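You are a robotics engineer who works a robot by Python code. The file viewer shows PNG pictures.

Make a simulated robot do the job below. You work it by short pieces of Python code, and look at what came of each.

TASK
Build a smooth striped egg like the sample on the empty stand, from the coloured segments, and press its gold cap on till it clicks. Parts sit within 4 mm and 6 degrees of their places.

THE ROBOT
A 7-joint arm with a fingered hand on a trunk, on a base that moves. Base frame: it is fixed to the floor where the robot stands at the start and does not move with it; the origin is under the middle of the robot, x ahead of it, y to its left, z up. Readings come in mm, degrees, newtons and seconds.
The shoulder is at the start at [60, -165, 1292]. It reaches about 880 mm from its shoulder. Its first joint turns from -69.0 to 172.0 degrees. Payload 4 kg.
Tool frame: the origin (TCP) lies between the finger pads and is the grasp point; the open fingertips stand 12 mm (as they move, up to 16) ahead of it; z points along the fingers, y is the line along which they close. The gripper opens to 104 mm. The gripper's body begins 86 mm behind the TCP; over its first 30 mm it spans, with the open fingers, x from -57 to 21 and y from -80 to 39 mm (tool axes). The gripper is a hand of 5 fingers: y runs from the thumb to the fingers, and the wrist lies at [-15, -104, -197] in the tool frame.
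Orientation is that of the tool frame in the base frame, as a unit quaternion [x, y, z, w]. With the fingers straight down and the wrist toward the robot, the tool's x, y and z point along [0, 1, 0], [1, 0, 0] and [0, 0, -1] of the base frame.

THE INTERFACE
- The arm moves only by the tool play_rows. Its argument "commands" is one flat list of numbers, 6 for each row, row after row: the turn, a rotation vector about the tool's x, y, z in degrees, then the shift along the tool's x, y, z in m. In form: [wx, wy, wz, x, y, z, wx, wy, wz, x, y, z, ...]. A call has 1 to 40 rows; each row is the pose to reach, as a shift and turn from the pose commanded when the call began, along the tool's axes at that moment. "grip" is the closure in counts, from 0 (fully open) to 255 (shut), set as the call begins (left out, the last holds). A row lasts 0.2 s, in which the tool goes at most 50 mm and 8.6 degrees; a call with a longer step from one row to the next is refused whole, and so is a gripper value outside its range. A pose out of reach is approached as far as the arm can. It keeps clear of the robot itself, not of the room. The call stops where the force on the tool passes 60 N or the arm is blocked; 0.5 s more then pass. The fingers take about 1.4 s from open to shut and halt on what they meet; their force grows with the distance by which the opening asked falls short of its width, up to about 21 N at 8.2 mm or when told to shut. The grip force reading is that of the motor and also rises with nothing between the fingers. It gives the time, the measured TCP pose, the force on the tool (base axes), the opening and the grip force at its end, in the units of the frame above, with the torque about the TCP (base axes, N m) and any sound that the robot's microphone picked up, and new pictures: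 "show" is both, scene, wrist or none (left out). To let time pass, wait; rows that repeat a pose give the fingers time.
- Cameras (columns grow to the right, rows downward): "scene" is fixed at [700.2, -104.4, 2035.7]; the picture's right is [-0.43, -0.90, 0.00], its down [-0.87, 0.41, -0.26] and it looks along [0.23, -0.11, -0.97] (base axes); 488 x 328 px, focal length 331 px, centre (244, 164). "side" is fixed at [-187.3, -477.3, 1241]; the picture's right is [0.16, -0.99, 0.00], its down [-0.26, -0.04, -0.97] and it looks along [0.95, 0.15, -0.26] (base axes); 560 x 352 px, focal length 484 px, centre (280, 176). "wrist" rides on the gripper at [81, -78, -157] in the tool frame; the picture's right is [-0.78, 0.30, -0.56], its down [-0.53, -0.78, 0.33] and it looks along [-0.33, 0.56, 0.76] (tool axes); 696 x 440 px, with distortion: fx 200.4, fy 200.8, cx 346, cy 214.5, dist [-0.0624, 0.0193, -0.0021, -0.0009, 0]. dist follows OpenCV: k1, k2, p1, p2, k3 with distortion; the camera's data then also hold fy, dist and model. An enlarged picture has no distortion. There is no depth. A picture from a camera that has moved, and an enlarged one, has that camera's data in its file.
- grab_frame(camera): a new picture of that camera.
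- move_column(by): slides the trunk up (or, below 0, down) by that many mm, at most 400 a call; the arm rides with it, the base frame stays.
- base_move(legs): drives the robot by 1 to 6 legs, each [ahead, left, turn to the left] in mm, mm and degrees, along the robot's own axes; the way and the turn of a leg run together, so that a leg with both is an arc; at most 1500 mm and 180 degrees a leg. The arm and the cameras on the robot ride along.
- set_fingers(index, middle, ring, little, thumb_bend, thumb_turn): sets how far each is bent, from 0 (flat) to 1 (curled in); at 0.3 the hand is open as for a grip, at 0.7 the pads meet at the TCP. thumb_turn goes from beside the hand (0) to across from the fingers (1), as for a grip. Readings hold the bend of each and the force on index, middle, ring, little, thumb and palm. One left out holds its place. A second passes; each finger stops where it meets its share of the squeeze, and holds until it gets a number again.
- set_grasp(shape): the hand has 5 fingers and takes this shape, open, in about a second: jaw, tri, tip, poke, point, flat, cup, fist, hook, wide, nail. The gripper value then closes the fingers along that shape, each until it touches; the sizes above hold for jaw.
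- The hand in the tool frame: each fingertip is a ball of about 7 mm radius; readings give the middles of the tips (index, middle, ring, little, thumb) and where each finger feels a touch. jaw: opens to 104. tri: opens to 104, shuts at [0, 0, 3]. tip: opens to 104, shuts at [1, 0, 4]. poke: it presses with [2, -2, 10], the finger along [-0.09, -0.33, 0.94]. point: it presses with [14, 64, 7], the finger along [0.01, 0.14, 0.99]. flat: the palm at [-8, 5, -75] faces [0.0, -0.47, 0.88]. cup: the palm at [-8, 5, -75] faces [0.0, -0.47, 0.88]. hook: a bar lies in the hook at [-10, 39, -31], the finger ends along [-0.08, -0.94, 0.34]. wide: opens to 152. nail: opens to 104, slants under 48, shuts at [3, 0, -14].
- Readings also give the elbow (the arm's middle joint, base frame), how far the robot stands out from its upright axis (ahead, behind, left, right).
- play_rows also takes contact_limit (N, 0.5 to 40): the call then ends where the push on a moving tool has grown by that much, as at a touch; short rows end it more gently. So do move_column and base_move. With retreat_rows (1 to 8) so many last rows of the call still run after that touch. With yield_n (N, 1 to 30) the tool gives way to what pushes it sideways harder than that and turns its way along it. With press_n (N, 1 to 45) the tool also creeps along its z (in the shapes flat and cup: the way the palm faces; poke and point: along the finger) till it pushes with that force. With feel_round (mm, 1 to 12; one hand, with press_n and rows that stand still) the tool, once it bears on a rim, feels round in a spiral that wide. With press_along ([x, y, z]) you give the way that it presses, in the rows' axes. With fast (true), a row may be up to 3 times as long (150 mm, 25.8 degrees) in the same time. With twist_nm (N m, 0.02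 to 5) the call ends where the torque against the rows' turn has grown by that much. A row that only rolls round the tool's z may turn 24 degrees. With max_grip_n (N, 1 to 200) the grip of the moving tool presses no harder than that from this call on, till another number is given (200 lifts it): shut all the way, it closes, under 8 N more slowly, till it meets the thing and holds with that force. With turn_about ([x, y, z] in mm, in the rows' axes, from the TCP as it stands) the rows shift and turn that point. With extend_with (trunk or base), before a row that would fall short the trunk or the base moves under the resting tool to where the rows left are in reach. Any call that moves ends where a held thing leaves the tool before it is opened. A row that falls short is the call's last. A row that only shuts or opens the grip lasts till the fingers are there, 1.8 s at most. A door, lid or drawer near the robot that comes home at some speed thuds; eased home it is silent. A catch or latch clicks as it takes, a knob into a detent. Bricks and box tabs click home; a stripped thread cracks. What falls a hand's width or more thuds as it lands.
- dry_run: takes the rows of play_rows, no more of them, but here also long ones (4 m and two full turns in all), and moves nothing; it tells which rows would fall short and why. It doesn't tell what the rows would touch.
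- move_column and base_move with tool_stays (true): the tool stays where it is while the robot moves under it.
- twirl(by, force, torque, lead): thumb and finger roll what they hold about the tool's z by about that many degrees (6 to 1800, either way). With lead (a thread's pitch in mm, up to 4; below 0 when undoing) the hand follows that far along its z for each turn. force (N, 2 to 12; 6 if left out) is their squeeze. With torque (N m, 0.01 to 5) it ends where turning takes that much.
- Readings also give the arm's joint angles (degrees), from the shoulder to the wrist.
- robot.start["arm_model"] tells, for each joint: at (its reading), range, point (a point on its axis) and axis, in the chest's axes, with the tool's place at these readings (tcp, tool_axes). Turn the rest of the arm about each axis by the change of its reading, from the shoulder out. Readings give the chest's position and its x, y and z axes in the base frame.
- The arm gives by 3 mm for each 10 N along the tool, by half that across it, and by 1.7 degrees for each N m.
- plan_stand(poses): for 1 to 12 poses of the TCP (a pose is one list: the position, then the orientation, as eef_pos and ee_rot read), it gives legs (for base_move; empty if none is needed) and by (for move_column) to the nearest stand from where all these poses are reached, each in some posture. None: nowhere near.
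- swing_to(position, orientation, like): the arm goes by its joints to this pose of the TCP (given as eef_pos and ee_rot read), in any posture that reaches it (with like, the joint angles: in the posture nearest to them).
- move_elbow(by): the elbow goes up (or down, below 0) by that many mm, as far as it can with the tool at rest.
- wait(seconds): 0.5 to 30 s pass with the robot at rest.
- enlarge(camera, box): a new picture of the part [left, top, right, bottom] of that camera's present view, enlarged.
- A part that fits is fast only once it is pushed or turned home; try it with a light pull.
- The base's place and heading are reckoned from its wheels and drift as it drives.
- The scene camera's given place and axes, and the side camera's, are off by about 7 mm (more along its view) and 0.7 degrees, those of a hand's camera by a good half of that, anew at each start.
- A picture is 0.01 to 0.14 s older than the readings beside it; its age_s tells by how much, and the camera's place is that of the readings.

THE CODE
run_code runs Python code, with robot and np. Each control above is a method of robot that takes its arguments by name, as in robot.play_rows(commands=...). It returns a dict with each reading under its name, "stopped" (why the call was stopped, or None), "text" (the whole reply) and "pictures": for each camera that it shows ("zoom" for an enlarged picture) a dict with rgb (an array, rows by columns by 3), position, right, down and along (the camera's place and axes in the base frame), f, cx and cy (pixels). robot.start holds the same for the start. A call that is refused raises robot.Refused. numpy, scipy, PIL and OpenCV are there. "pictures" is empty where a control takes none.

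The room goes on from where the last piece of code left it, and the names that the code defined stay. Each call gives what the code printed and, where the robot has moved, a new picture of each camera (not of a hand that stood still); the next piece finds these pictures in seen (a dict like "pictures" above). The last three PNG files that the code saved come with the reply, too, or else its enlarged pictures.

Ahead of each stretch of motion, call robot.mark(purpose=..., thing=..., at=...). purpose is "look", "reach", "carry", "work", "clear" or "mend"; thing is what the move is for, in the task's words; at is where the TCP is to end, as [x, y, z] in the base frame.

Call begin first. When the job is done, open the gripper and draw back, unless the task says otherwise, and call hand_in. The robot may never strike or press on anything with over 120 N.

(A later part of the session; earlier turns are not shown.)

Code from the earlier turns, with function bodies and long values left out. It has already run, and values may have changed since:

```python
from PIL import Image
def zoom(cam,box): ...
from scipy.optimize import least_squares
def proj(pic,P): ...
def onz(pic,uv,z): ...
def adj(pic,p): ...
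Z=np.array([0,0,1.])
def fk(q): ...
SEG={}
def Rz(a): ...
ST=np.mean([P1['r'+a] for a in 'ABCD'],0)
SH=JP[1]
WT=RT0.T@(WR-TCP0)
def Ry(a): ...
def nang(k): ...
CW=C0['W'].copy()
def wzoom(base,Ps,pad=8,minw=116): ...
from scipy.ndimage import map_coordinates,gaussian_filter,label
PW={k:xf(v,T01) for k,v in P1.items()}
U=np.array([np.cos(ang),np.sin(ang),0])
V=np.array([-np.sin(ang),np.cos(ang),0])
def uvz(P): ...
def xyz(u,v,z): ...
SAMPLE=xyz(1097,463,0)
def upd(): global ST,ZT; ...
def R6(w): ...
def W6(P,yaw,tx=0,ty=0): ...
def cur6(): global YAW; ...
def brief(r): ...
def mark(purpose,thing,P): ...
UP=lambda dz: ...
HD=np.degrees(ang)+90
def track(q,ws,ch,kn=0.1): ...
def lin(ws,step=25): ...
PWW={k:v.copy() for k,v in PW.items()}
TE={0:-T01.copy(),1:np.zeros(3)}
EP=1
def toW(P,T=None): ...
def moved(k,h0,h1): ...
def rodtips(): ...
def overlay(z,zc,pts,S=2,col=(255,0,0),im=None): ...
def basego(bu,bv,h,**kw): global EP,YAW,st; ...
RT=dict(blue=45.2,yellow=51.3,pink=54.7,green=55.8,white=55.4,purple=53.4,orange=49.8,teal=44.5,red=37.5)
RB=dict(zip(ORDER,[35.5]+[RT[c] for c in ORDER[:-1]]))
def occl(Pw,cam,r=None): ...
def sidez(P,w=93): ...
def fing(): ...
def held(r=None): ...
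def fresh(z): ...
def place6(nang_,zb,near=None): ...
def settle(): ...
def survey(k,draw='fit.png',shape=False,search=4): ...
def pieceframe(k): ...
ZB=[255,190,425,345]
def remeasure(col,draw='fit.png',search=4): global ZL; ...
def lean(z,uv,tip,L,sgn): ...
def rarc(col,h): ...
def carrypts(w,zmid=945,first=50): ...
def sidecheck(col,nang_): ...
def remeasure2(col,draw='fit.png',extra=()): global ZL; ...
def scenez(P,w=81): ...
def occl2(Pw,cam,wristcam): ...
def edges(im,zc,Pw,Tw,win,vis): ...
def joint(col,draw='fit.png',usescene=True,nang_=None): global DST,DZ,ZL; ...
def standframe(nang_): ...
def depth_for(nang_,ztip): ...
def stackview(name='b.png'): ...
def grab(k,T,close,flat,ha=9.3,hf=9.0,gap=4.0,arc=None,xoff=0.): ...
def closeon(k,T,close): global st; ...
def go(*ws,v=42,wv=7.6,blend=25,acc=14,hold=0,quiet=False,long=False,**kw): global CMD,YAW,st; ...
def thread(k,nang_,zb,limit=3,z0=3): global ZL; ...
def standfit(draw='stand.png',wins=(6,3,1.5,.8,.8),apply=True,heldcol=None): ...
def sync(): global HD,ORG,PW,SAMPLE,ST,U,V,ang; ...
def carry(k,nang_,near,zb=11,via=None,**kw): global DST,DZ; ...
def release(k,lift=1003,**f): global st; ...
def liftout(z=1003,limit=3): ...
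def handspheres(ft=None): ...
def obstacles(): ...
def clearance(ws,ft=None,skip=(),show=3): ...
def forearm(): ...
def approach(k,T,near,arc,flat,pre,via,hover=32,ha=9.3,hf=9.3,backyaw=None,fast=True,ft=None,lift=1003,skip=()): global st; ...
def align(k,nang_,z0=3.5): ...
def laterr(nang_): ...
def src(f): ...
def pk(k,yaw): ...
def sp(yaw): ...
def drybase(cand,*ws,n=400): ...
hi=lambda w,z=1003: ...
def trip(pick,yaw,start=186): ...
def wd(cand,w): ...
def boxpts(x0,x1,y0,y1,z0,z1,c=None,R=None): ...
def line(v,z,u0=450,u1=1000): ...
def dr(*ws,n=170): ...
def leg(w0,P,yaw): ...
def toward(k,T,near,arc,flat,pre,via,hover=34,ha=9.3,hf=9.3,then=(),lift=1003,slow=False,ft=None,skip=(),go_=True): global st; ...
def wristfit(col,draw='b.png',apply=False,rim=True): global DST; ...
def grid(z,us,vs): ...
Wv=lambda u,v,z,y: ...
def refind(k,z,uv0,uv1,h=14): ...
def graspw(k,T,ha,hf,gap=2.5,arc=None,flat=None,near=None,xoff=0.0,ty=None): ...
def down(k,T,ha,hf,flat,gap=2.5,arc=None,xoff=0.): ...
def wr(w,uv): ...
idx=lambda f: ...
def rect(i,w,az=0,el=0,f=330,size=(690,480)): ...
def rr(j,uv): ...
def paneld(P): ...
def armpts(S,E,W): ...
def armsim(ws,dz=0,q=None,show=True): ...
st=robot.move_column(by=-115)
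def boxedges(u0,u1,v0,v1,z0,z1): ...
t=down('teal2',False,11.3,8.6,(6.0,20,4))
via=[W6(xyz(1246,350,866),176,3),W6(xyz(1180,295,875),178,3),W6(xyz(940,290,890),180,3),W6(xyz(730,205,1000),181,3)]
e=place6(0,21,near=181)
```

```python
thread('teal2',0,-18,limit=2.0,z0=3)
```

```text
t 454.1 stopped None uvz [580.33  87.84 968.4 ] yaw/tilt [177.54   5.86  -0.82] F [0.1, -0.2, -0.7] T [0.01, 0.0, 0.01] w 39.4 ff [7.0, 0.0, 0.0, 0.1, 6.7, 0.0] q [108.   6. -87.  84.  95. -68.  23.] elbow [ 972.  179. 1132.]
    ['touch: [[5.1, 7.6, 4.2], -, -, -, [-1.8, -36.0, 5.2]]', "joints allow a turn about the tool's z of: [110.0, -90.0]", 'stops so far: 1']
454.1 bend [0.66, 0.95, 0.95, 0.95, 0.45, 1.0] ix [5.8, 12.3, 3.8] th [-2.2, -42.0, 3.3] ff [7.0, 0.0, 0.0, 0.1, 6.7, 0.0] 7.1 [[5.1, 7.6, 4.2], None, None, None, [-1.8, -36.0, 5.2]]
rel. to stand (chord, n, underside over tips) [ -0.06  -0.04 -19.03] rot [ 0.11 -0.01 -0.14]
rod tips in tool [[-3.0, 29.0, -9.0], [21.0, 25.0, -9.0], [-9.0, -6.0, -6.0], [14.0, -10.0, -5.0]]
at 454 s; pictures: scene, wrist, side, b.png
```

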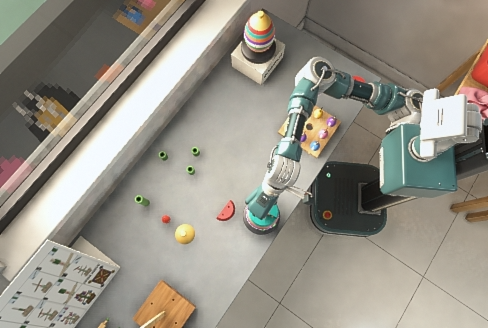

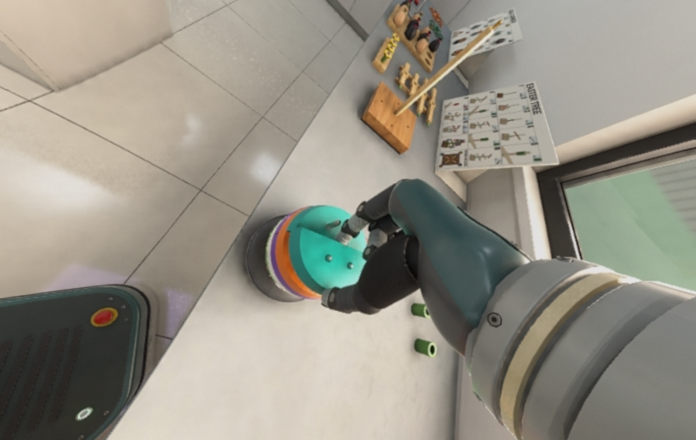

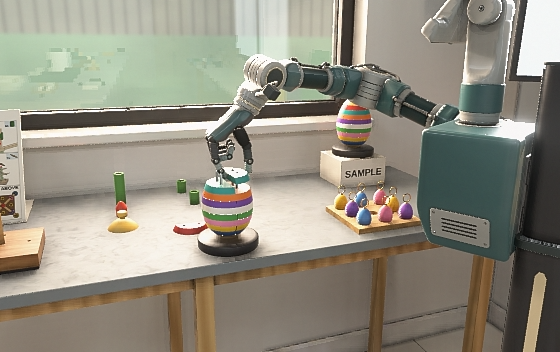

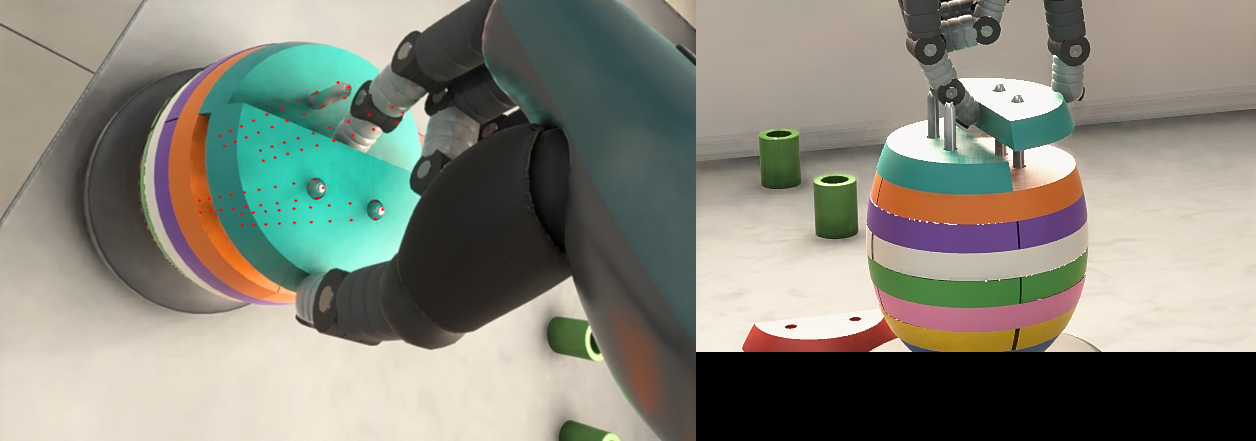

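```python
release('teal2',index=0.625,thumb_bend=0.39)
Image.fromarray(zoom('wrist',ZB)['rgb']).save('a.png')
```

```text
455.3 bend [0.62, 0.95, 0.95, 0.95, 0.41, 1.0] ix [5.9, 16.9, 3.8] th [-3.6, -48.5, 3.0] ff [0.0, 0.0, 0.1, 0.0, 0.0, 0.0] 0.1 None
[] [0.1, 0.4, 0.0]
at 455 s; pictures: scene, wrist, side, b.png, a.png
```

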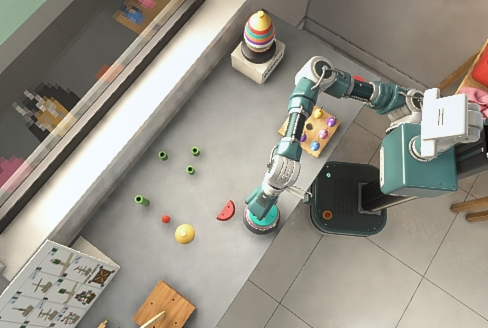

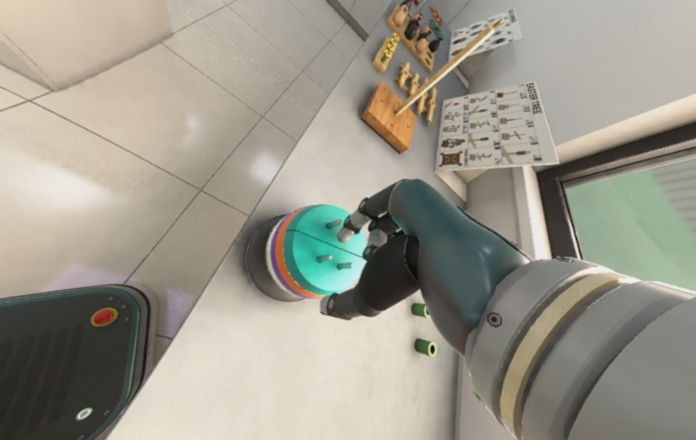

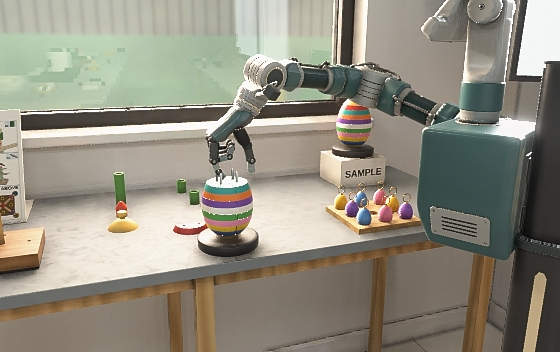

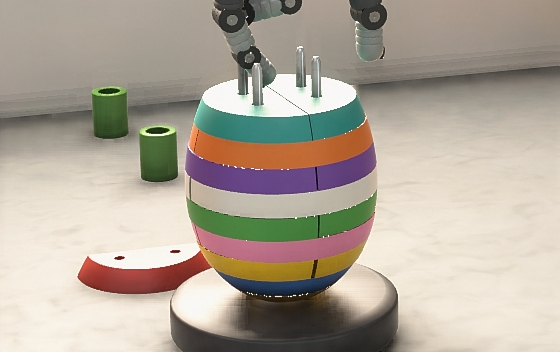

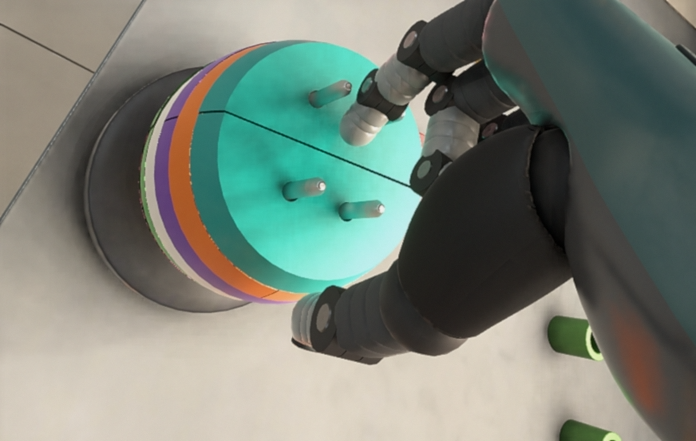

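```python
NL=8; settle(); TY=0
wr2,_=graspw('red2',False,13.2,7.9,arc=(-1,-32,3),flat=(6,20,4),near=169,gap=2.5); print(uvz(wr2[:3]),wr2[3:])
wr1,_=graspw('red1',True,13.2,7.9,arc=(6,33,3.7),flat=(3,-19,2.7),near=269,gap=2.5); print(uvz(wr1[:3]),wr1[3:])
a=hi(cur6(),1000)
out=[Wv(760,210,990,180),Wv(950,285,895,178),Wv(1170,280,880,175),Wv(1245,150,870,168),wr2+UP(34)]
back=[Wv(1245,150,865,168),Wv(1170,280,880,175),Wv(950,285,895,180),Wv(730,220,1000,215),hi(sp(276)),hi(sp(276),960)]
print('here',dr(a,*out,wr2,wr2+UP(30),*back)); q=armsim([a,*out,wr2,wr2+UP(30),*back])
capw=W6(xyz(364,277,835),150)
for cand in [(735,-245,20,1160),(735,-245,10,1160),(760,-260,8,1160),(720,-245,22,1100)]:
    o2_=[Wv(760,190,1000,178),Wv(1000,200,960,172),Wv(1200,110,890,166),wr2+UP(34)]; b2_=[Wv(1200,110,890,166),Wv(1000,200,960,180),Wv(730,200,1000,215),hi(sp(276)),hi(sp(276),960)]
    print(cand,'r2',drybase(cand,hi(sp(181)),*o2_,wr2,*b2_,n=120))
    print('    r1',drybase(cand,hi(sp(181)),hi(sp(230)),hi(sp(276)),hi(wr1),wr1,hi(wr1),hi(sp(276)),hi(sp(276),960),Wv(470,190,1003,215),hi(capw,900),capw,hi(capw),hi(sp(150)),hi(sp(150),970),n=120))
```

```text
[1253.11   72.64  814.17] [161.77   4.75   0.  ]
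[509.08 199.94 813.51] [265.65  -6.95   0.  ]
here would fall short: row 7, 13 (row 7: joint 2 at its end (1 is at the shoulder); short by 17.0 mm and 0.0 degrees; another posture of the arm reaches the last pose; with ex
min to panel 43, sample 59, lowest 951, err 31
[[ 610  106  999 1003  192 1147  321  192  976    0]
 [ 760  210  990 1172  221 1097  184  139  976    0]
 [ 923  274  909 1318  166 1042   77   87  976    0]
 [1107  281  884 1418   48 1036   61  100  976    0]
 [1230  176  872 1456 -123 1032   45  266  976    0]
 [1249  111  855 1442 -204 1028   72  329  973    0]
 [1170  280  880 1435   11 1038   46  142  976    0]
 [ 981  284  893 1355  134 1033   71   59  976    0]
 [ 812  244  961 1198  222 1055  171  105  976    0]
 [ 691  186 1001 1039  220 1081  301  140  976    0]
 [ 613  119 1002  914  156 1107  360  251  976    0]]
(735, -245, 20, 1160) r2 every row is in reach
    r1 every row is in reach
(735, -245, 10, 1160) r2 every row is in reach
    r1 every row is in reach
(760, -260, 8, 1160) r2 every row is in reach
    r1 would fall short: row 5, 6 (row 5: joint 2 at its end (1 is at the shoulder); short by 72.0 mm and 0.0 degrees; another 
(720, -245, 22, 1100) r2 every row is in reach
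    r1 every row is in reach
at 455 s; pictures: scene, wrist, side
```

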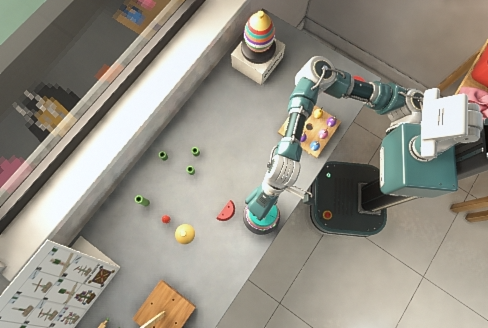

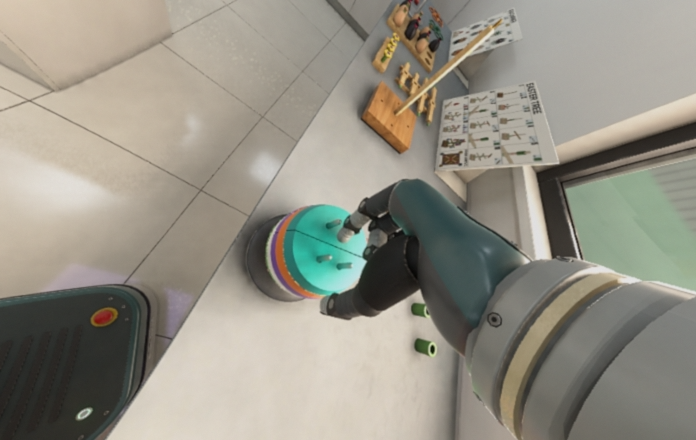

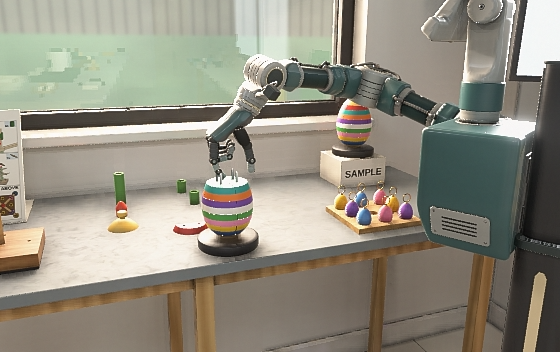

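```python
def armsim2(cand,ws,show=True):
    c0=np.array(st['chest position']); h0=st['robot x, y, heading'][2]; c=xyz(cand[0],cand[1],cand[3]); h1=HD+cand[2]; q=np.array(st['joint angles'])
    for t in np.linspace(0,1,20): q=track(q,[ws[0]],(c0+(c-c0)*t,Rz(h0+(h1-h0)*t)))[0]
    Rc=Rz(h1); o=[]
    for w in lin(ws,30):
        q,worst,err,mm,ez=track(q,[w],(c,Rc)); pp,RR_,ps,ax=fk(q); S=c+Rc@SH; E=c+Rc@ps[3]; W=w[:3]+R6(w)@WT; A=armpts(S,E,W)
        ds=np.hypot(np.linalg.norm((A-SAMPLE)[:,:2],axis=1),np.maximum(A[:,2]-1050,0)).min()-111; de=np.hypot(np.linalg.norm((A-ST)[:,:2],axis=1),np.maximum(A[:,2]-950,0)).min()-100
        o.append([*uvz(w[:3]),*uvz(E),paneld(A).min()-55,ds,de,A[:,2].min()-55,err,mm])
    o=np.array(o); print('   min to panel %.0f, sample %.0f, egg %.0f, lowest %.0f, err %.0f, margin %.0f'%(o[:,6].min(),o[:,7].min(),o[:,8].min(),o[:,9].min(),o[:,10].max(),o[:,11].min()),'elbow U max %.0f V min %.0f'%(o[:,3].max(),o[:,4].min()))
o2_=[Wv(760,190,1000,178),Wv(1000,215,945,172),Wv(1190,120,880,165),wr2+UP(34)]; b2_=[Wv(1190,120,880,165),Wv(1000,215,945,178),Wv(730,200,1000,215),hi(sp(276)),hi(sp(276),960)]
r1_=[hi(sp(276)),hi(wr1),wr1,hi(wr1),hi(sp(276)),hi(sp(276),960),Wv(470,190,1003,215),hi(capw,900),capw,hi(capw),hi(sp(150)),hi(sp(150),970)]
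for cand in [(735,-245,15,1030),(735,-245,15,1100),(735,-245,15,1160),(735,-270,15,1100),(735,-245,20,1030)]:
    print(cand,'r2',drybase(cand,hi(sp(181)),*o2_,wr2,*b2_,n=120)); armsim2(cand,[hi(sp(181)),*o2_,wr2,*b2_])
    print('    r1',drybase(cand,hi(sp(181)),hi(sp(230)),*r1_,n=120)); armsim2(cand,[hi(sp(181)),*r1_])
```

```text
(735, -245, 15, 1030) r2 every row is in reach
   min to panel 91, sample 141, egg 121, lowest 964, err 0, margin 10 elbow U max 1215 V min -230
    r1 every row is in reach
   min to panel 374, sample 206, egg 59, lowest 942, err 0, margin 0 elbow U max 978 V min 152
(735, -245, 15, 1100) r2 every row is in reach
   min to panel 91, sample 141, egg 127, lowest 964, err 0, margin 16 elbow U max 1215 V min -225
    r1 every row is in reach
   min to panel 363, sample 208, egg 65, lowest 942, err 0, margin 6 elbow U max 987 V min 167
(735, -245, 15, 1160) r2 every row is in reach
   min to panel 91, sample 141, egg 131, lowest 964, err 0, margin 14 elbow U max 1215 V min -208
    r1 every row is in reach
   min to panel 360, sample 218, egg 67, lowest 942, err 0, margin 7 elbow U max 990 V min 165
(735, -270, 15, 1100) r2 every row is in reach
   min to panel 91, sample 141, egg 126, lowest 964, err 0, margin 14 elbow U max 1215 V min -226
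    r1 every row is in reach
   min to panel 362, sample 229, egg 54, lowest 942, err 0, margin 2 elbow U max 990 V min 144
(735, -245, 20, 1030) r2 every row is in reach
   min to panel 91, sample 141, egg 121, lowest 964, err 0, margin 11 elbow U max 1206 V min -225
    r1 every row is in reach
   min to panel 376, sample 198, egg 64, lowest 942, err 0, margin 2 elbow U max 975 V min 163
at 455 s; pictures: scene, wrist, side
```

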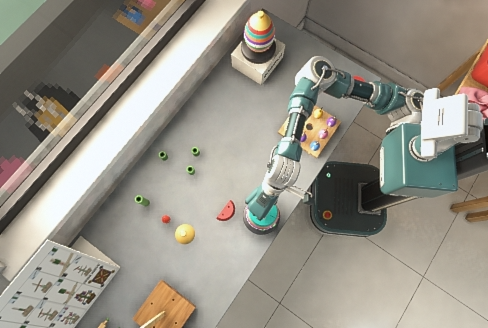

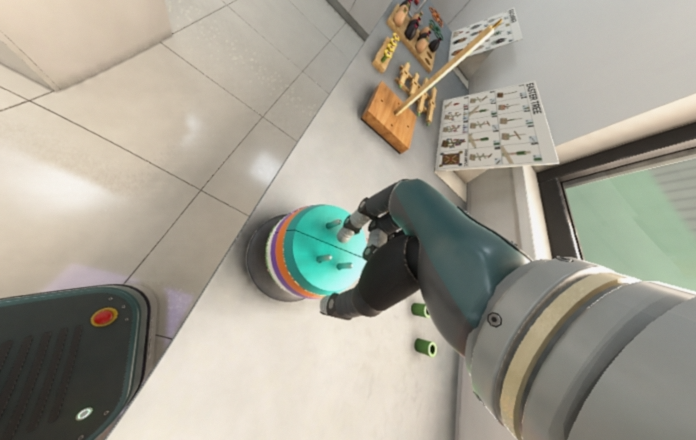

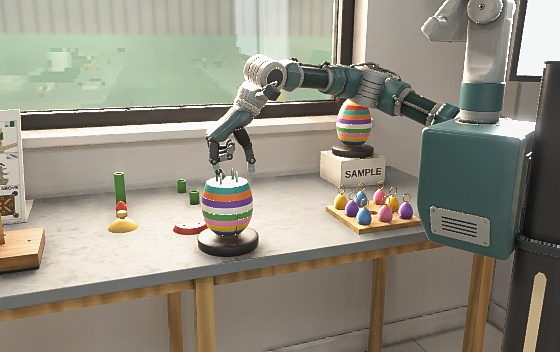

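```python
mark('clear','teal segment',cur6()+UP(100))
st=robot.move_column(by=100); CMD=None; settle(); brief(st)
mark('reach','red segment',wr2)
basego(732,-246,17,tool_stays=True); CMD=None; settle(); brief(st)
print(uvz(st['chest position'])); stackview()
```

```text
t 457.1 stopped None uvz [ 583.     90.35 1066.14] yaw/tilt [177.56   5.86  -0.76] F [0.0, 0.3, 0.0] T [0.01, 0.01, 0.01] w 50.9 ff [0.0, 0.1, 0.1, 0.0, 0.0, 0.0] q [109.   6. -88.  84.  95. -67.  23.] elbow [ 974.  177. 1238.]
    ['stops so far: 1']
t 463.3 stopped None uvz [ 578.51   89.69 1067.9 ] yaw/tilt [177.4    5.58  -0.65] F [0.0, 0.3, -0.2] T [-0.01, 0.03, 0.01] w 50.9 ff [0.0, 0.1, 0.0, 0.0, 0.0, 0.1] q [109.  36. -81. 124. 102. -68.  21.] elbow [ 969.  171. 1225.]
    ['stops so far: 1']
base [ 725.95 -241.76    0.  ] 17.08982490749694
t 463.3 stopped None uvz [ 582.44   90.33 1065.63] yaw/tilt [177.42   5.6   -0.56] F [0.0, 0.3, -0.2] T [-0.01, 0.03, 0.01] w 50.9 ff [0.0, 0.1, 0.0, 0.0, 0.0, 0.1] q [109.  36. -81. 124. 102. -68.  21.] elbow [ 969.  171. 1225.]
    ['stops so far: 1']
[ 732.26 -241.81 1128.3 ]
at 463 s; pictures: scene, wrist, side, b.png
```

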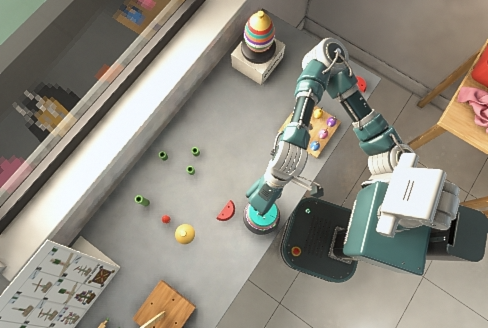

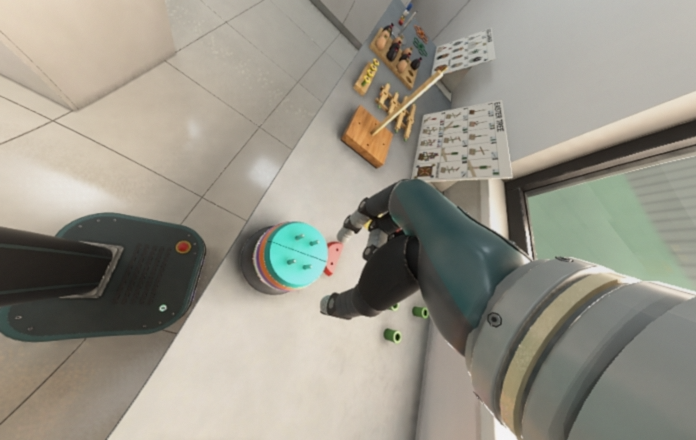

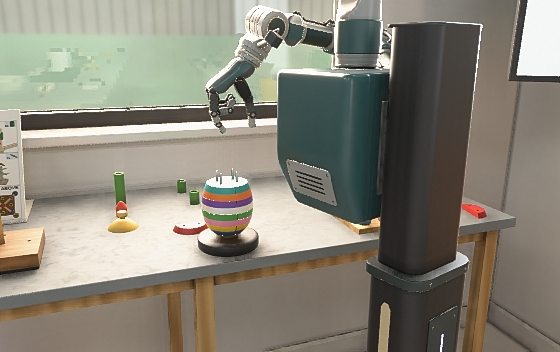

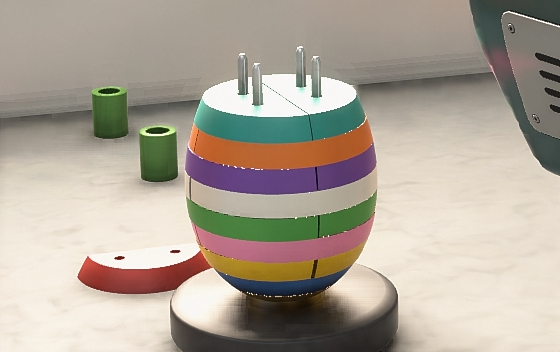

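```python
base=robot.grab_frame(camera='wrist')['pictures']['wrist']; fresh(base)
z=zoom('wrist',[270,222,350,278]); zc=adj(z,CW); P=np.r_[rodtips(),[PW['red1_0'],PW['red1_1']]]
print(proj(zc,P).round(1)); Image.fromarray(overlay(z,zc,P,S=2,col=(255,0,255))).save('a.png')
zs=sidez(ST-Z*10,w=60); print(proj(zs[1],rodtips()).round(1)); Image.fromarray(overlay(zs[0],zs[1],rodtips(),S=2,col=(255,0,0))).save('b.png')
```

```text
[[407.8 180. ]
 [287.6 134.3]
 [350.5 377.9]
 [222.  337.8]
 [560.1 231.9]
 [517.6 342.1]]
[[196.3 132.8]
 [234.  156.9]
 [340.9 115.5]
 [380.7 138.7]]
at 463 s; pictures: a.png, b.png
```

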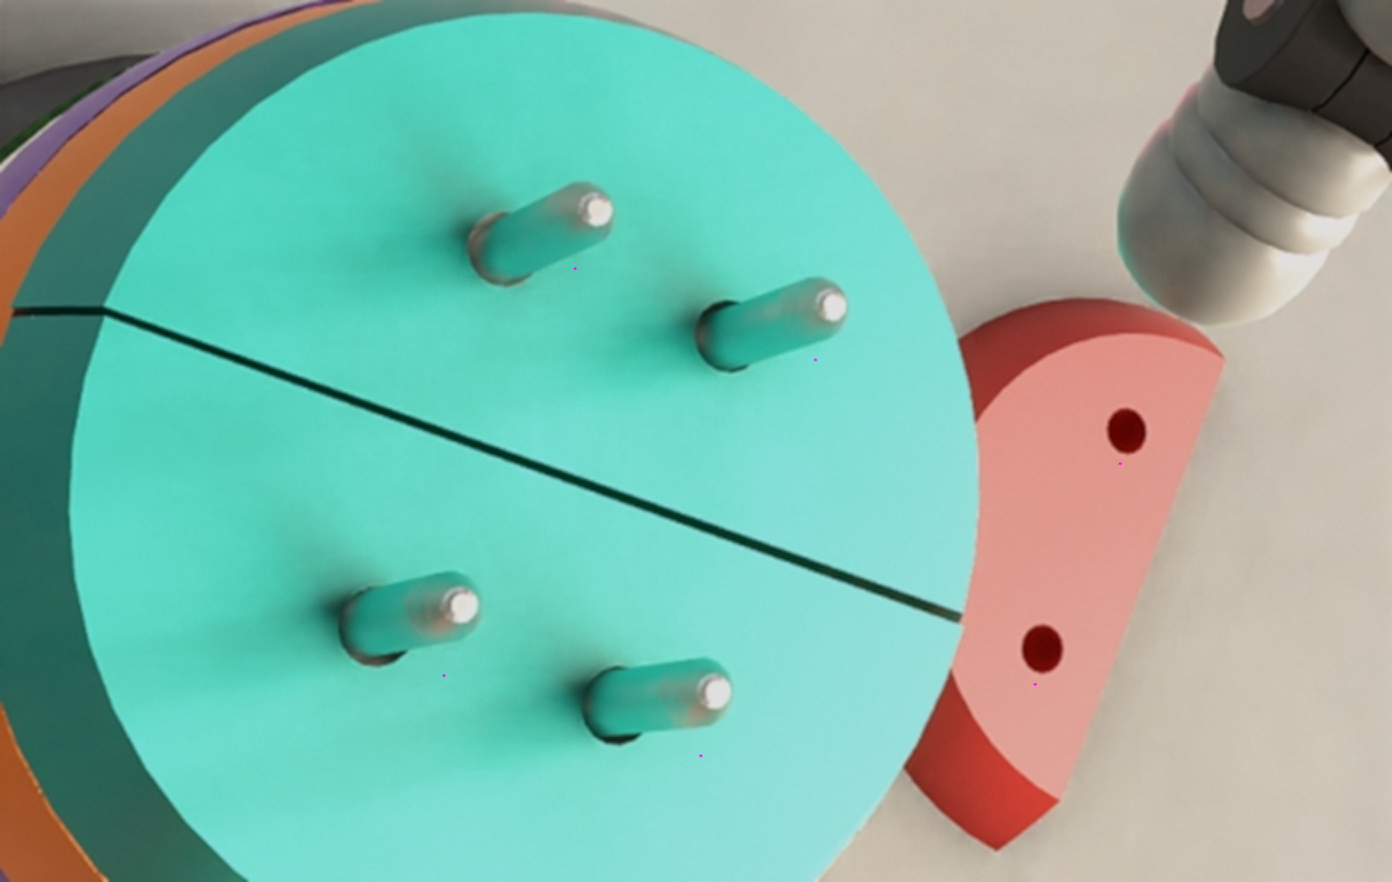

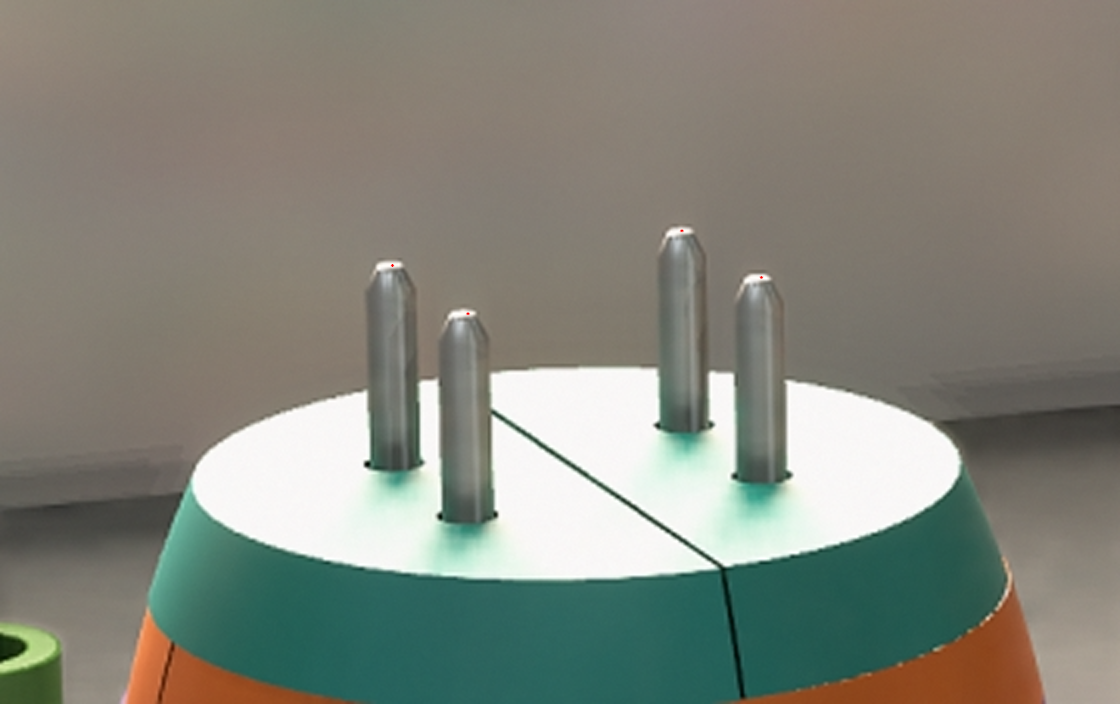

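```python
uvW=np.array([(831,306),(596,210),(714,691),(461,605),(1126,430.5),(1042,648.5)])/2; uvS=np.array([(389,265),(462,314),(680,231),(758,278)])/2
t0=rodtips()-ST; Pr=np.array([PW['red1_0'],PW['red1_1']])
def f(x):
    T=ST+np.r_[x[3:5],0]+t0@Rz(x[5]).T
    return np.r_[(proj(zc,np.r_[T,Pr]+x[:3])-uvW).ravel()/5,(proj(zs[1],T)-uvS).ravel()/2,x[2]/1.5,x[3:5]/0.6]
s=least_squares(f,np.zeros(6)); x=s.x; print(x,np.round(s.fun,2))
new=ST+np.r_[x[3:5],0]+t0@Rz(x[5]).T
for k,P in zip('ABCD',new): PWW['r'+k]=toW(P)
TE[EP][:2]+=x[:2]; sync(); print(uvz(ST))
wr2,_=graspw('red2',False,13.2,7.9,arc=(-1,-32,3),flat=(6,20,4),near=169,gap=2.5)
ftR=np.array([[6,32,3.7],[-10,-12,-49],[-23,-15,-54],[-34,-14,-59],[-1,-32,3]],float)
o2_=[Wv(760,190,1010,177),Wv(1000,215,945,172),Wv(1190,120,885,165),wr2+UP(36)]
print(clearance([cur6(),*o2_,wr2],ft=ftR,show=4)); print(dr(*o2_,wr2,*b2_)); q=armsim([cur6(),*o2_,wr2])
```

```text
[-3.39  3.99 -0.11 -0.1   0.36 -0.76] [ 0.08 -0.15 -0.07 -0.15  0.01  0.11  0.02  0.14  0.    0.02 -0.03  0.03  0.22  0.    0.15 -0.1   0.19  0.07 -0.07  0.01 -0.07 -0.17  0.59]
[573.52  84.91 972.04]
clearance [('trayeggs', 24), ('egg', 66), ('rods', 66), ('tray', 83)]
24.05016588100044
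every row is in reach
min to panel 89, sample 153, lowest 964, err 0
[[ 616  108 1056 1017  163 1204  334  236 1074    0]
 [ 674  141 1038 1082  129 1172  273  245 1074    0]
 [ 731  174 1019 1131   85 1149  236  260 1074    0]
 [ 790  193 1002 1165   39 1138  223  245 1074    0]
 [ 850  199  986 1189   -9 1134  230  212 1074    0]
 [ 910  206  969 1202  -49 1133  243  180 1074    0]
 [ 970  212  953 1209  -78 1134  231  159 1074    0]
 [1027  201  936 1213 -110 1136  205  167 1074    0]
 [1081  174  919 1214 -150 1137  165  203 1062    0]
 [1136  147  902 1211 -179 1136  120  248 1044    0]
 [1190  120  885 1209 -197 1132   89  297 1027    0]
 [1253   73  850 1204 -219 1134   99  361 1000    0]]
at 463 s; pictures: scene, wrist, side
```

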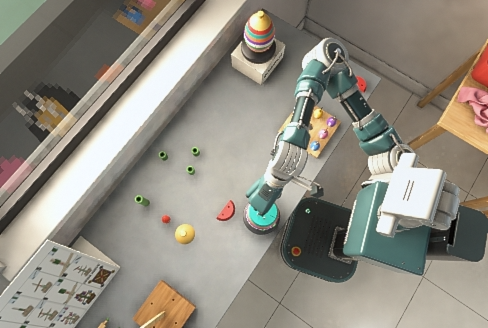

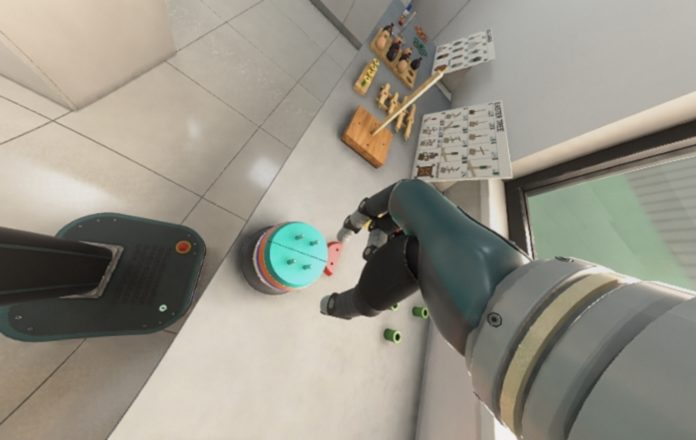

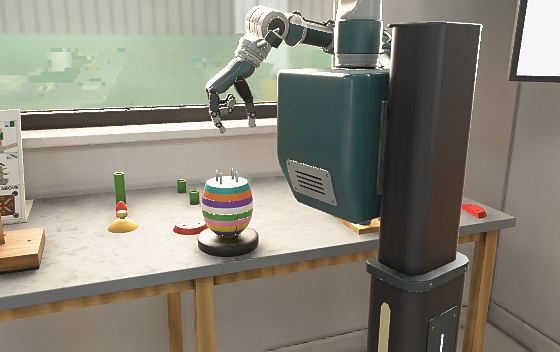

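```python
o2_=[Wv(760,190,1015,177),Wv(1000,210,960,172),Wv(1170,130,905,165),wr2+UP(36)]
print(clearance([cur6(),*o2_,wr2],ft=ftR,show=3)); t=dr(*o2_,wr2); print(t); assert 'every row' in t
mark('reach','red segment',wr2); st=robot.set_fingers(index=0.5,thumb_bend=0.515)
go(*o2_,blend=35,long=True); settle(); fing(); print(st['fingertips'])
base=robot.grab_frame(camera='wrist')['pictures']['wrist']; Ps=np.array([PW['red2_0'],PW['red2_1']]); z=wzoom(base,Ps,pad=45); Image.fromarray(overlay(z,adj(z,CW),Ps,S=1,col=(0,255,0))).save('a.png')
survey('red2',shape=True,search=7); pieceframe('red2')
```

```text
clearance [('trayeggs', 38), ('rods', 67), ('egg', 68)]
37.72426629387199
every row is in reach
t 469.7 stopped None uvz [1254.41   74.35  849.1 ] yaw/tilt [161.68   4.6    0.12] F [0.5, -0.5, -0.3] T [0.02, 0.0, -0.01] w 50.7 ff [0.1, 0.1, 0.1, 0.0, 0.0, 0.0] q [  89.  125. -102.   87.  124.  -81. -100.] elbow [1206. -222. 1128.]
    ["joints allow a turn about the tool's z of: [70.0, -100.0]", 'stops so far: 1']
469.7 bend [0.5, 0.95, 0.95, 0.95, 0.52, 1.0] ix [6.0, 33.5, 3.8] th [-1.2, -32.8, 3.1] ff [0.1, 0.1, 0.1, 0.0, 0.0, 0.0] 0.1 None
[[6.0, 33.5, 3.8], [-10.2, -12.3, -48.7], [-23.5, -15.4, -53.9], [-33.9, -14.1, -58.9], [-1.2, -32.8, 3.1]]
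shape [-0.97 -0.16] z 0.57
red2 n 140 med 0.14 inl 0.78 moved by [ 2.9  4.  -4.6] 0.0 top h 9.4
tips in piece frame [[-0.5, -11.3, 32.0], [-11.0, 31.9, 88.1], [-23.8, 36.4, 93.5], [-34.4, 36.1, 98.3], [1.3, 55.1, 38.1]]
at 470 s; pictures: scene, wrist, side, a.png, fit.png
```

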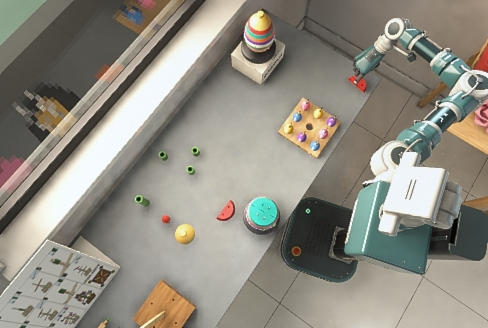

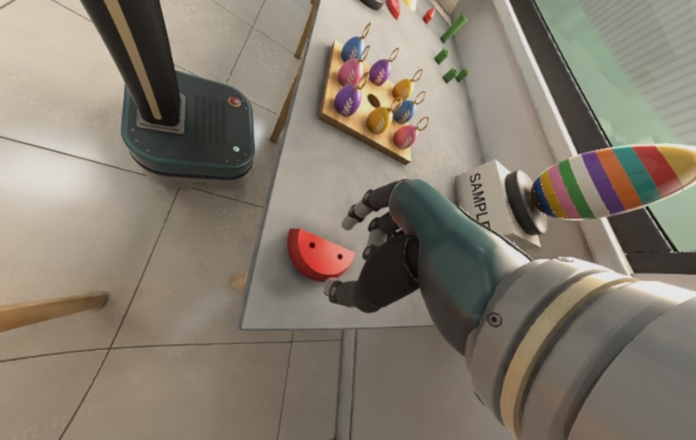

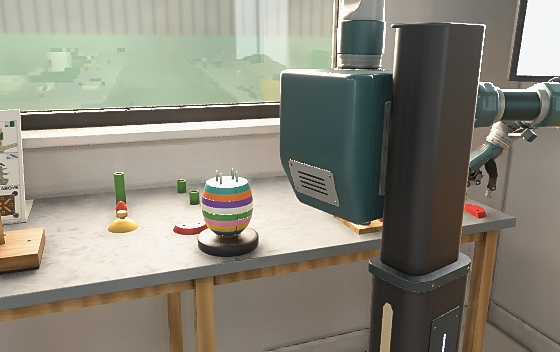

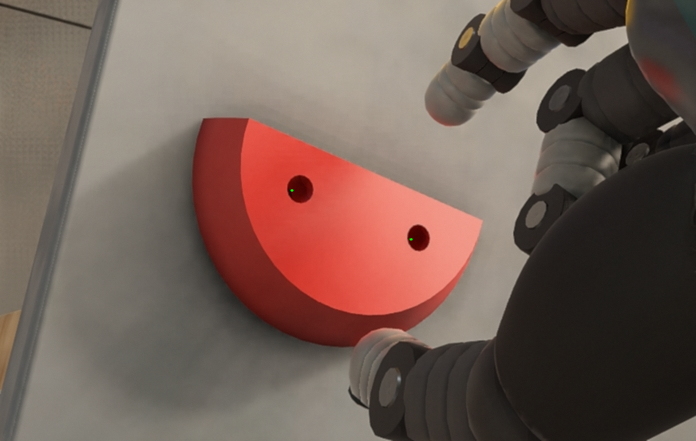

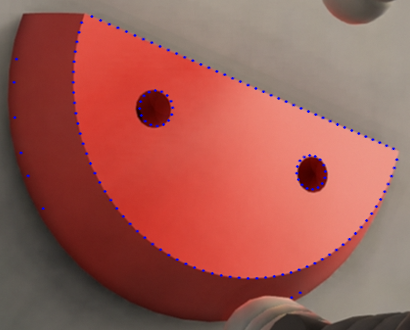

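```python
RT['red']=36.5; RB['red']=44.2; sync()
survey('red2',shape=True,search=7); survey('red2',shape=True,search=3); pieceframe('red2'); print(uvz(SEG['red2']['c']),nang('red2'))
v=sidez(SEG['red2']['c']+Z*15,w=70); Image.fromarray(v[0]['rgb']).save('b.png')
```

```text
shape [ 0.02 -0.03] z 0.58
red2 n 170 med 0.12 inl 1.0 moved by [1.3 1.5 0.7] 0.0 top h 14.7
shape [ 0.02 -0.03] z -0.12
red2 n 170 med 0.12 inl 1.0 moved by [-0. -0. -0.] -0.0 top h 14.7
tips in piece frame [[-2.8, -13.2, 26.8], [-13.3, 30.0, 82.8], [-26.2, 34.5, 88.2], [-36.7, 34.2, 93.0], [-1.0, 53.2, 32.8]]
[1235.98   74.21  815.29] -10.506183802045705
at 470 s; pictures: fit.png, b.png
```

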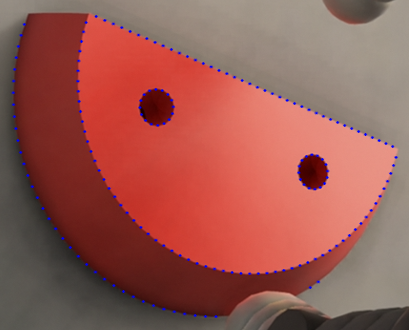

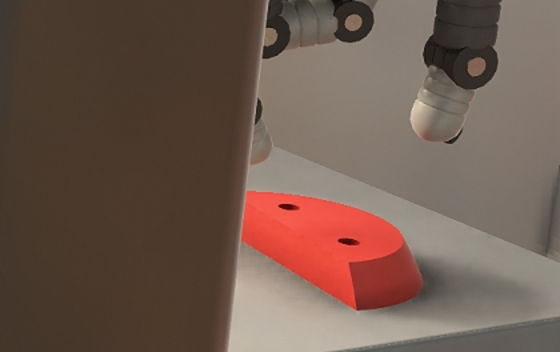

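```python
t=down('red2',False,13.7,8.0,(6.0,19,4),gap=2.2)
if 12.2<t[4,2]+14<14.9: closeon('red2',False,dict(index=0.668)); brief(st)
v=sidez(SEG['red2']['c']+Z*15,w=70); Image.fromarray(v[0]['rgb']).save('b.png')
```

```text
[1250.42   74.97  815.03] [161.53   5.32   0.  ] room at the flat face 12.8
err [-0.2 -0.  -1.   0.1 -0.1 -0. ] [0.1, 0.0, -0.8] [0.0, 0.0, 0.1, 0.1, 0.1, 0.0]
red2 n 123 med 0.17 inl 0.99 moved by [-0.3 -0.1 -1. ] 0.03 top h 13.7
tips in piece frame [[-2.0, -19.5, -7.1], [-12.4, 23.1, 49.4], [-25.2, 27.5, 54.8], [-35.8, 27.2, 59.7], [-0.1, 46.8, -0.4]]
472.3 bend [0.65, 0.95, 0.95, 0.95, 0.53, 1.0] ix [6.4, 12.7, 4.4] th [-0.8, -35.3, 3.8] ff [2.5, 0.1, 0.1, 0.0, 2.2, 0.0] 2.1 [[4.7, 7.6, 5.3], None, None, None, [-0.6, -29.0, 5.5]]
n 112 med 0.06 inl 0.98 arc up / roll [-0.8 -0.2] top h 14.0 tips in piece frame [[0.5, -1.8, -6.0], [1.2, 46.4, -0.4]]
slip [-0.55 -3.11 -0.47] [-0.78  0.18  0.82]
t 472.3 stopped None uvz [1250.18   74.99  814.18] yaw/tilt [161.69   5.23  -0.05] F [-0.1, 0.8, 0.1] T [-0.03, -0.04, 0.0] w 33.2 ff [2.5, 0.1, 0.1, 0.0, 2.2, 0.0] q [  90.  124. -108.   87.  123.  -76. -101.] elbow [1206. -220. 1122.]
    ['mean force: [-0.06, -0.04, 0.27]', 'touch: [[4.7, 7.6, 5.3], -, -, -, [-0.6, -29.0, 5.5]]', 'stops so far: 1']
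at 472 s; pictures: scene, wrist, side, fit.png, b.png
```

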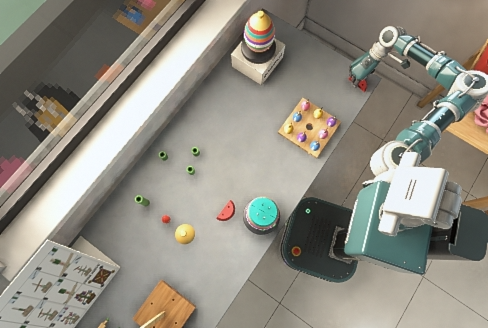

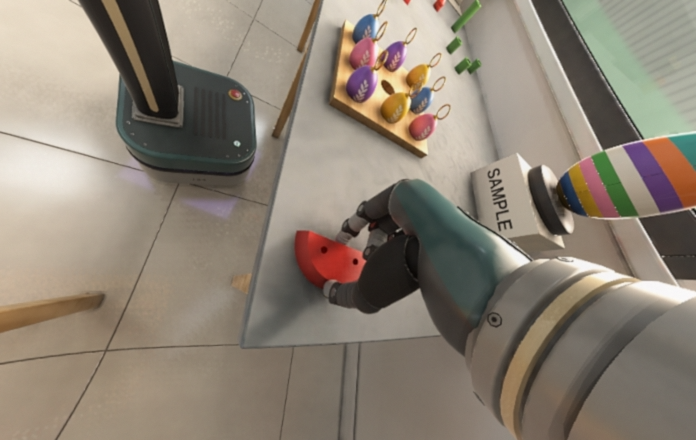

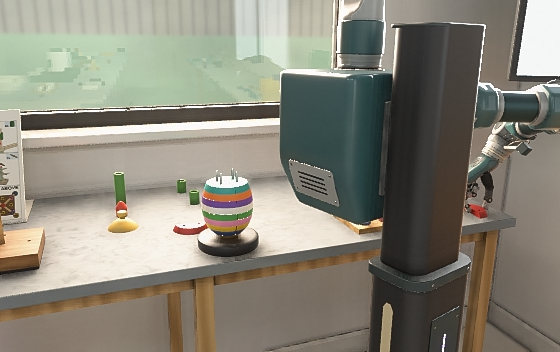

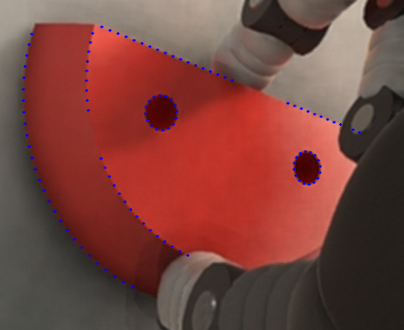

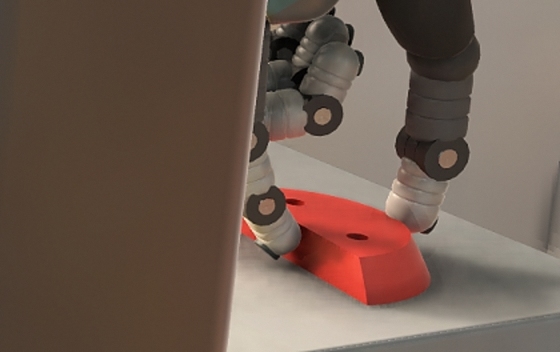

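```python
mark('carry','red segment',cur6()+UP(8))
go(cur6()+UP(8),v=1.5,acc=2); settle(); fing(); remeasure('red',search=6)
v=sidez(SEG['red2']['c']+Z*15,w=70); Image.fromarray(v[0]['rgb']).save('b.png')
```

```text
t 474.5 stopped stopped in row 6: the held thing left the tool; the commanded pose is now the measured one uvz [1247.51   75.19  825.1 ] yaw/tilt [161.79   5.3   -0.04] F [0.4, -0.4, -0.4] T [0.0, 0.0, 0.01] w 31.7 ff [0.0, 0.1, 0.0, 0.0, 0.0, 0.1] q [  91.  124. -106.   88.  122.  -78. -100.] elbow [1205. -223. 1118.]
    ["joints allow a turn about the tool's z of: [70.0, -100.0]", 'stops so far: 1', 'stopped in row 6: the held thing left the tool; the commanded pose is now the measured one']
474.5 bend [0.66, 0.95, 0.95, 0.95, 0.53, 1.0] ix [6.4, 12.7, 4.4] th [0.0, -32.9, 3.5] ff [0.0, 0.1, 0.0, 0.0, 0.0, 0.1] 0.0 None
n 123 med 0.07 inl 1.0 arc up / roll [-0.1 -0.1] top h 13.7 tips in piece frame [[0.3, -8.6, 2.8], [0.6, 37.2, 8.0]]
slip [ 0.4   6.82 -8.73] [ 0.54 -0.08 -0.94]
at 474 s; pictures: scene, wrist, side, fit.png, b.png
```

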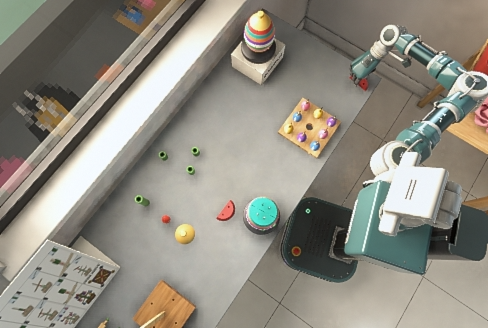

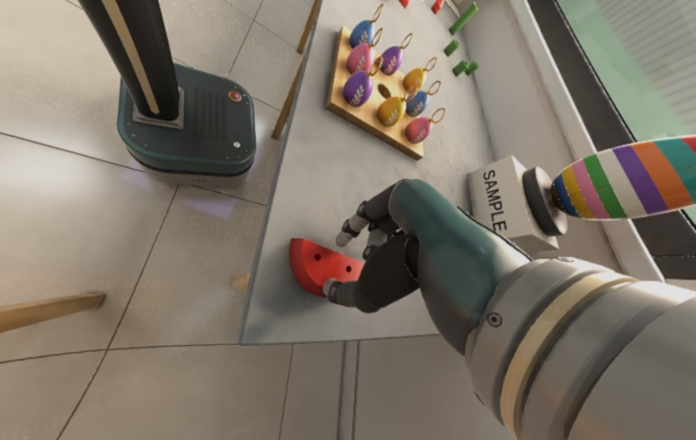

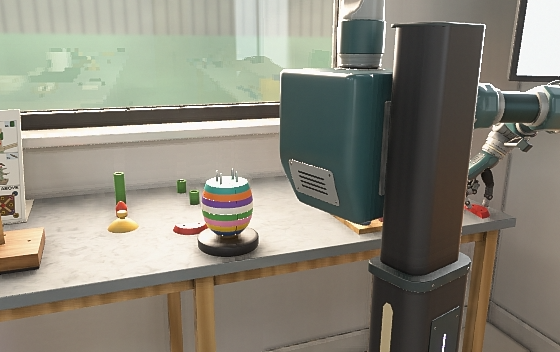

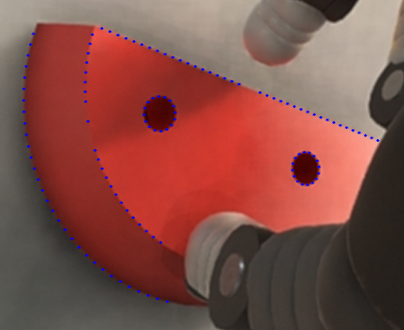

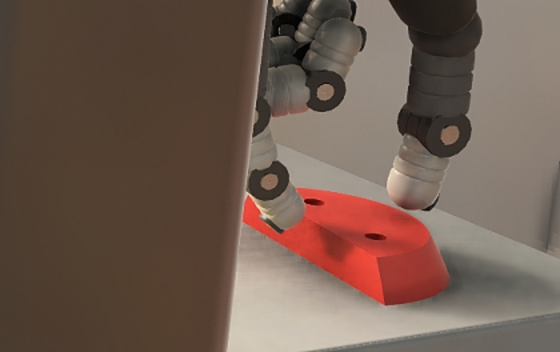

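```python
c,R=held(); n_=R[:,1].copy(); n_[2]=0; n_/=np.linalg.norm(n_); ch_=np.cross(n_,Z); moved('red2',c+n_*12+ch_*18,c+n_*12-ch_*18)
SEG['red2']['c'][2]=ZT+14; survey('red2',draw=None); print(uvz(SEG['red2']['c']),nang('red2'),SEG['red2']['off'])
z=zoom('wrist',[225,270,365,360]); zc=adj(z,CW); im=gaussian_filter(z['rgb'].astype(np.float32),(0.7,0.7,0))
P=np.array([xyz(1325,v,ZT) for v in np.arange(8,90,3.)]); vis=~occl(P,zc['position']); v,q,nn=edges(im,zc,P,np.tile(V,(len(P),1)),5,vis)
E=np.array([uvz(onz(zc,a,ZT)) for a in q[v]]); print('right edge U',np.median(E[:,0]),E[:,0].round(1))
P2=np.array([xyz(u,0,ZT) for u in np.arange(1240,1320,4.)]); v2,q2,nn=edges(im,zc,P2,np.tile(U,(len(P2),1)),5,np.ones(len(P2),bool)); print('front V',np.array([uvz(onz(zc,a,ZT))[1] for a in q2[v2]]).round(1))
Image.fromarray(overlay(z,zc,np.r_[P,P2],S=2)).save('a.png')
```

```text
red2 n 122 med 0.13 inl 1.0 moved by [-0.1 -0.  -0.2] -0.01 top h 13.8
[1245.54   71.47  814.45] -9.832630728500263 12
right edge U 1329.2699571588705 [1329.4 1329.4 1329.4 1329.4 1329.3 1329.3 1329.3 1329.3 1329.3 1329.3 1329.3 1329.3 1329.3 1329.3 1329.3 1329.3 1329.3 1329.3 1328.  1328. ]
front V [-1.1 -1.1 -1.1 -1.1 -1.   3.9 -1.  -1.   4. ]
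at 474 s; pictures: a.png
```

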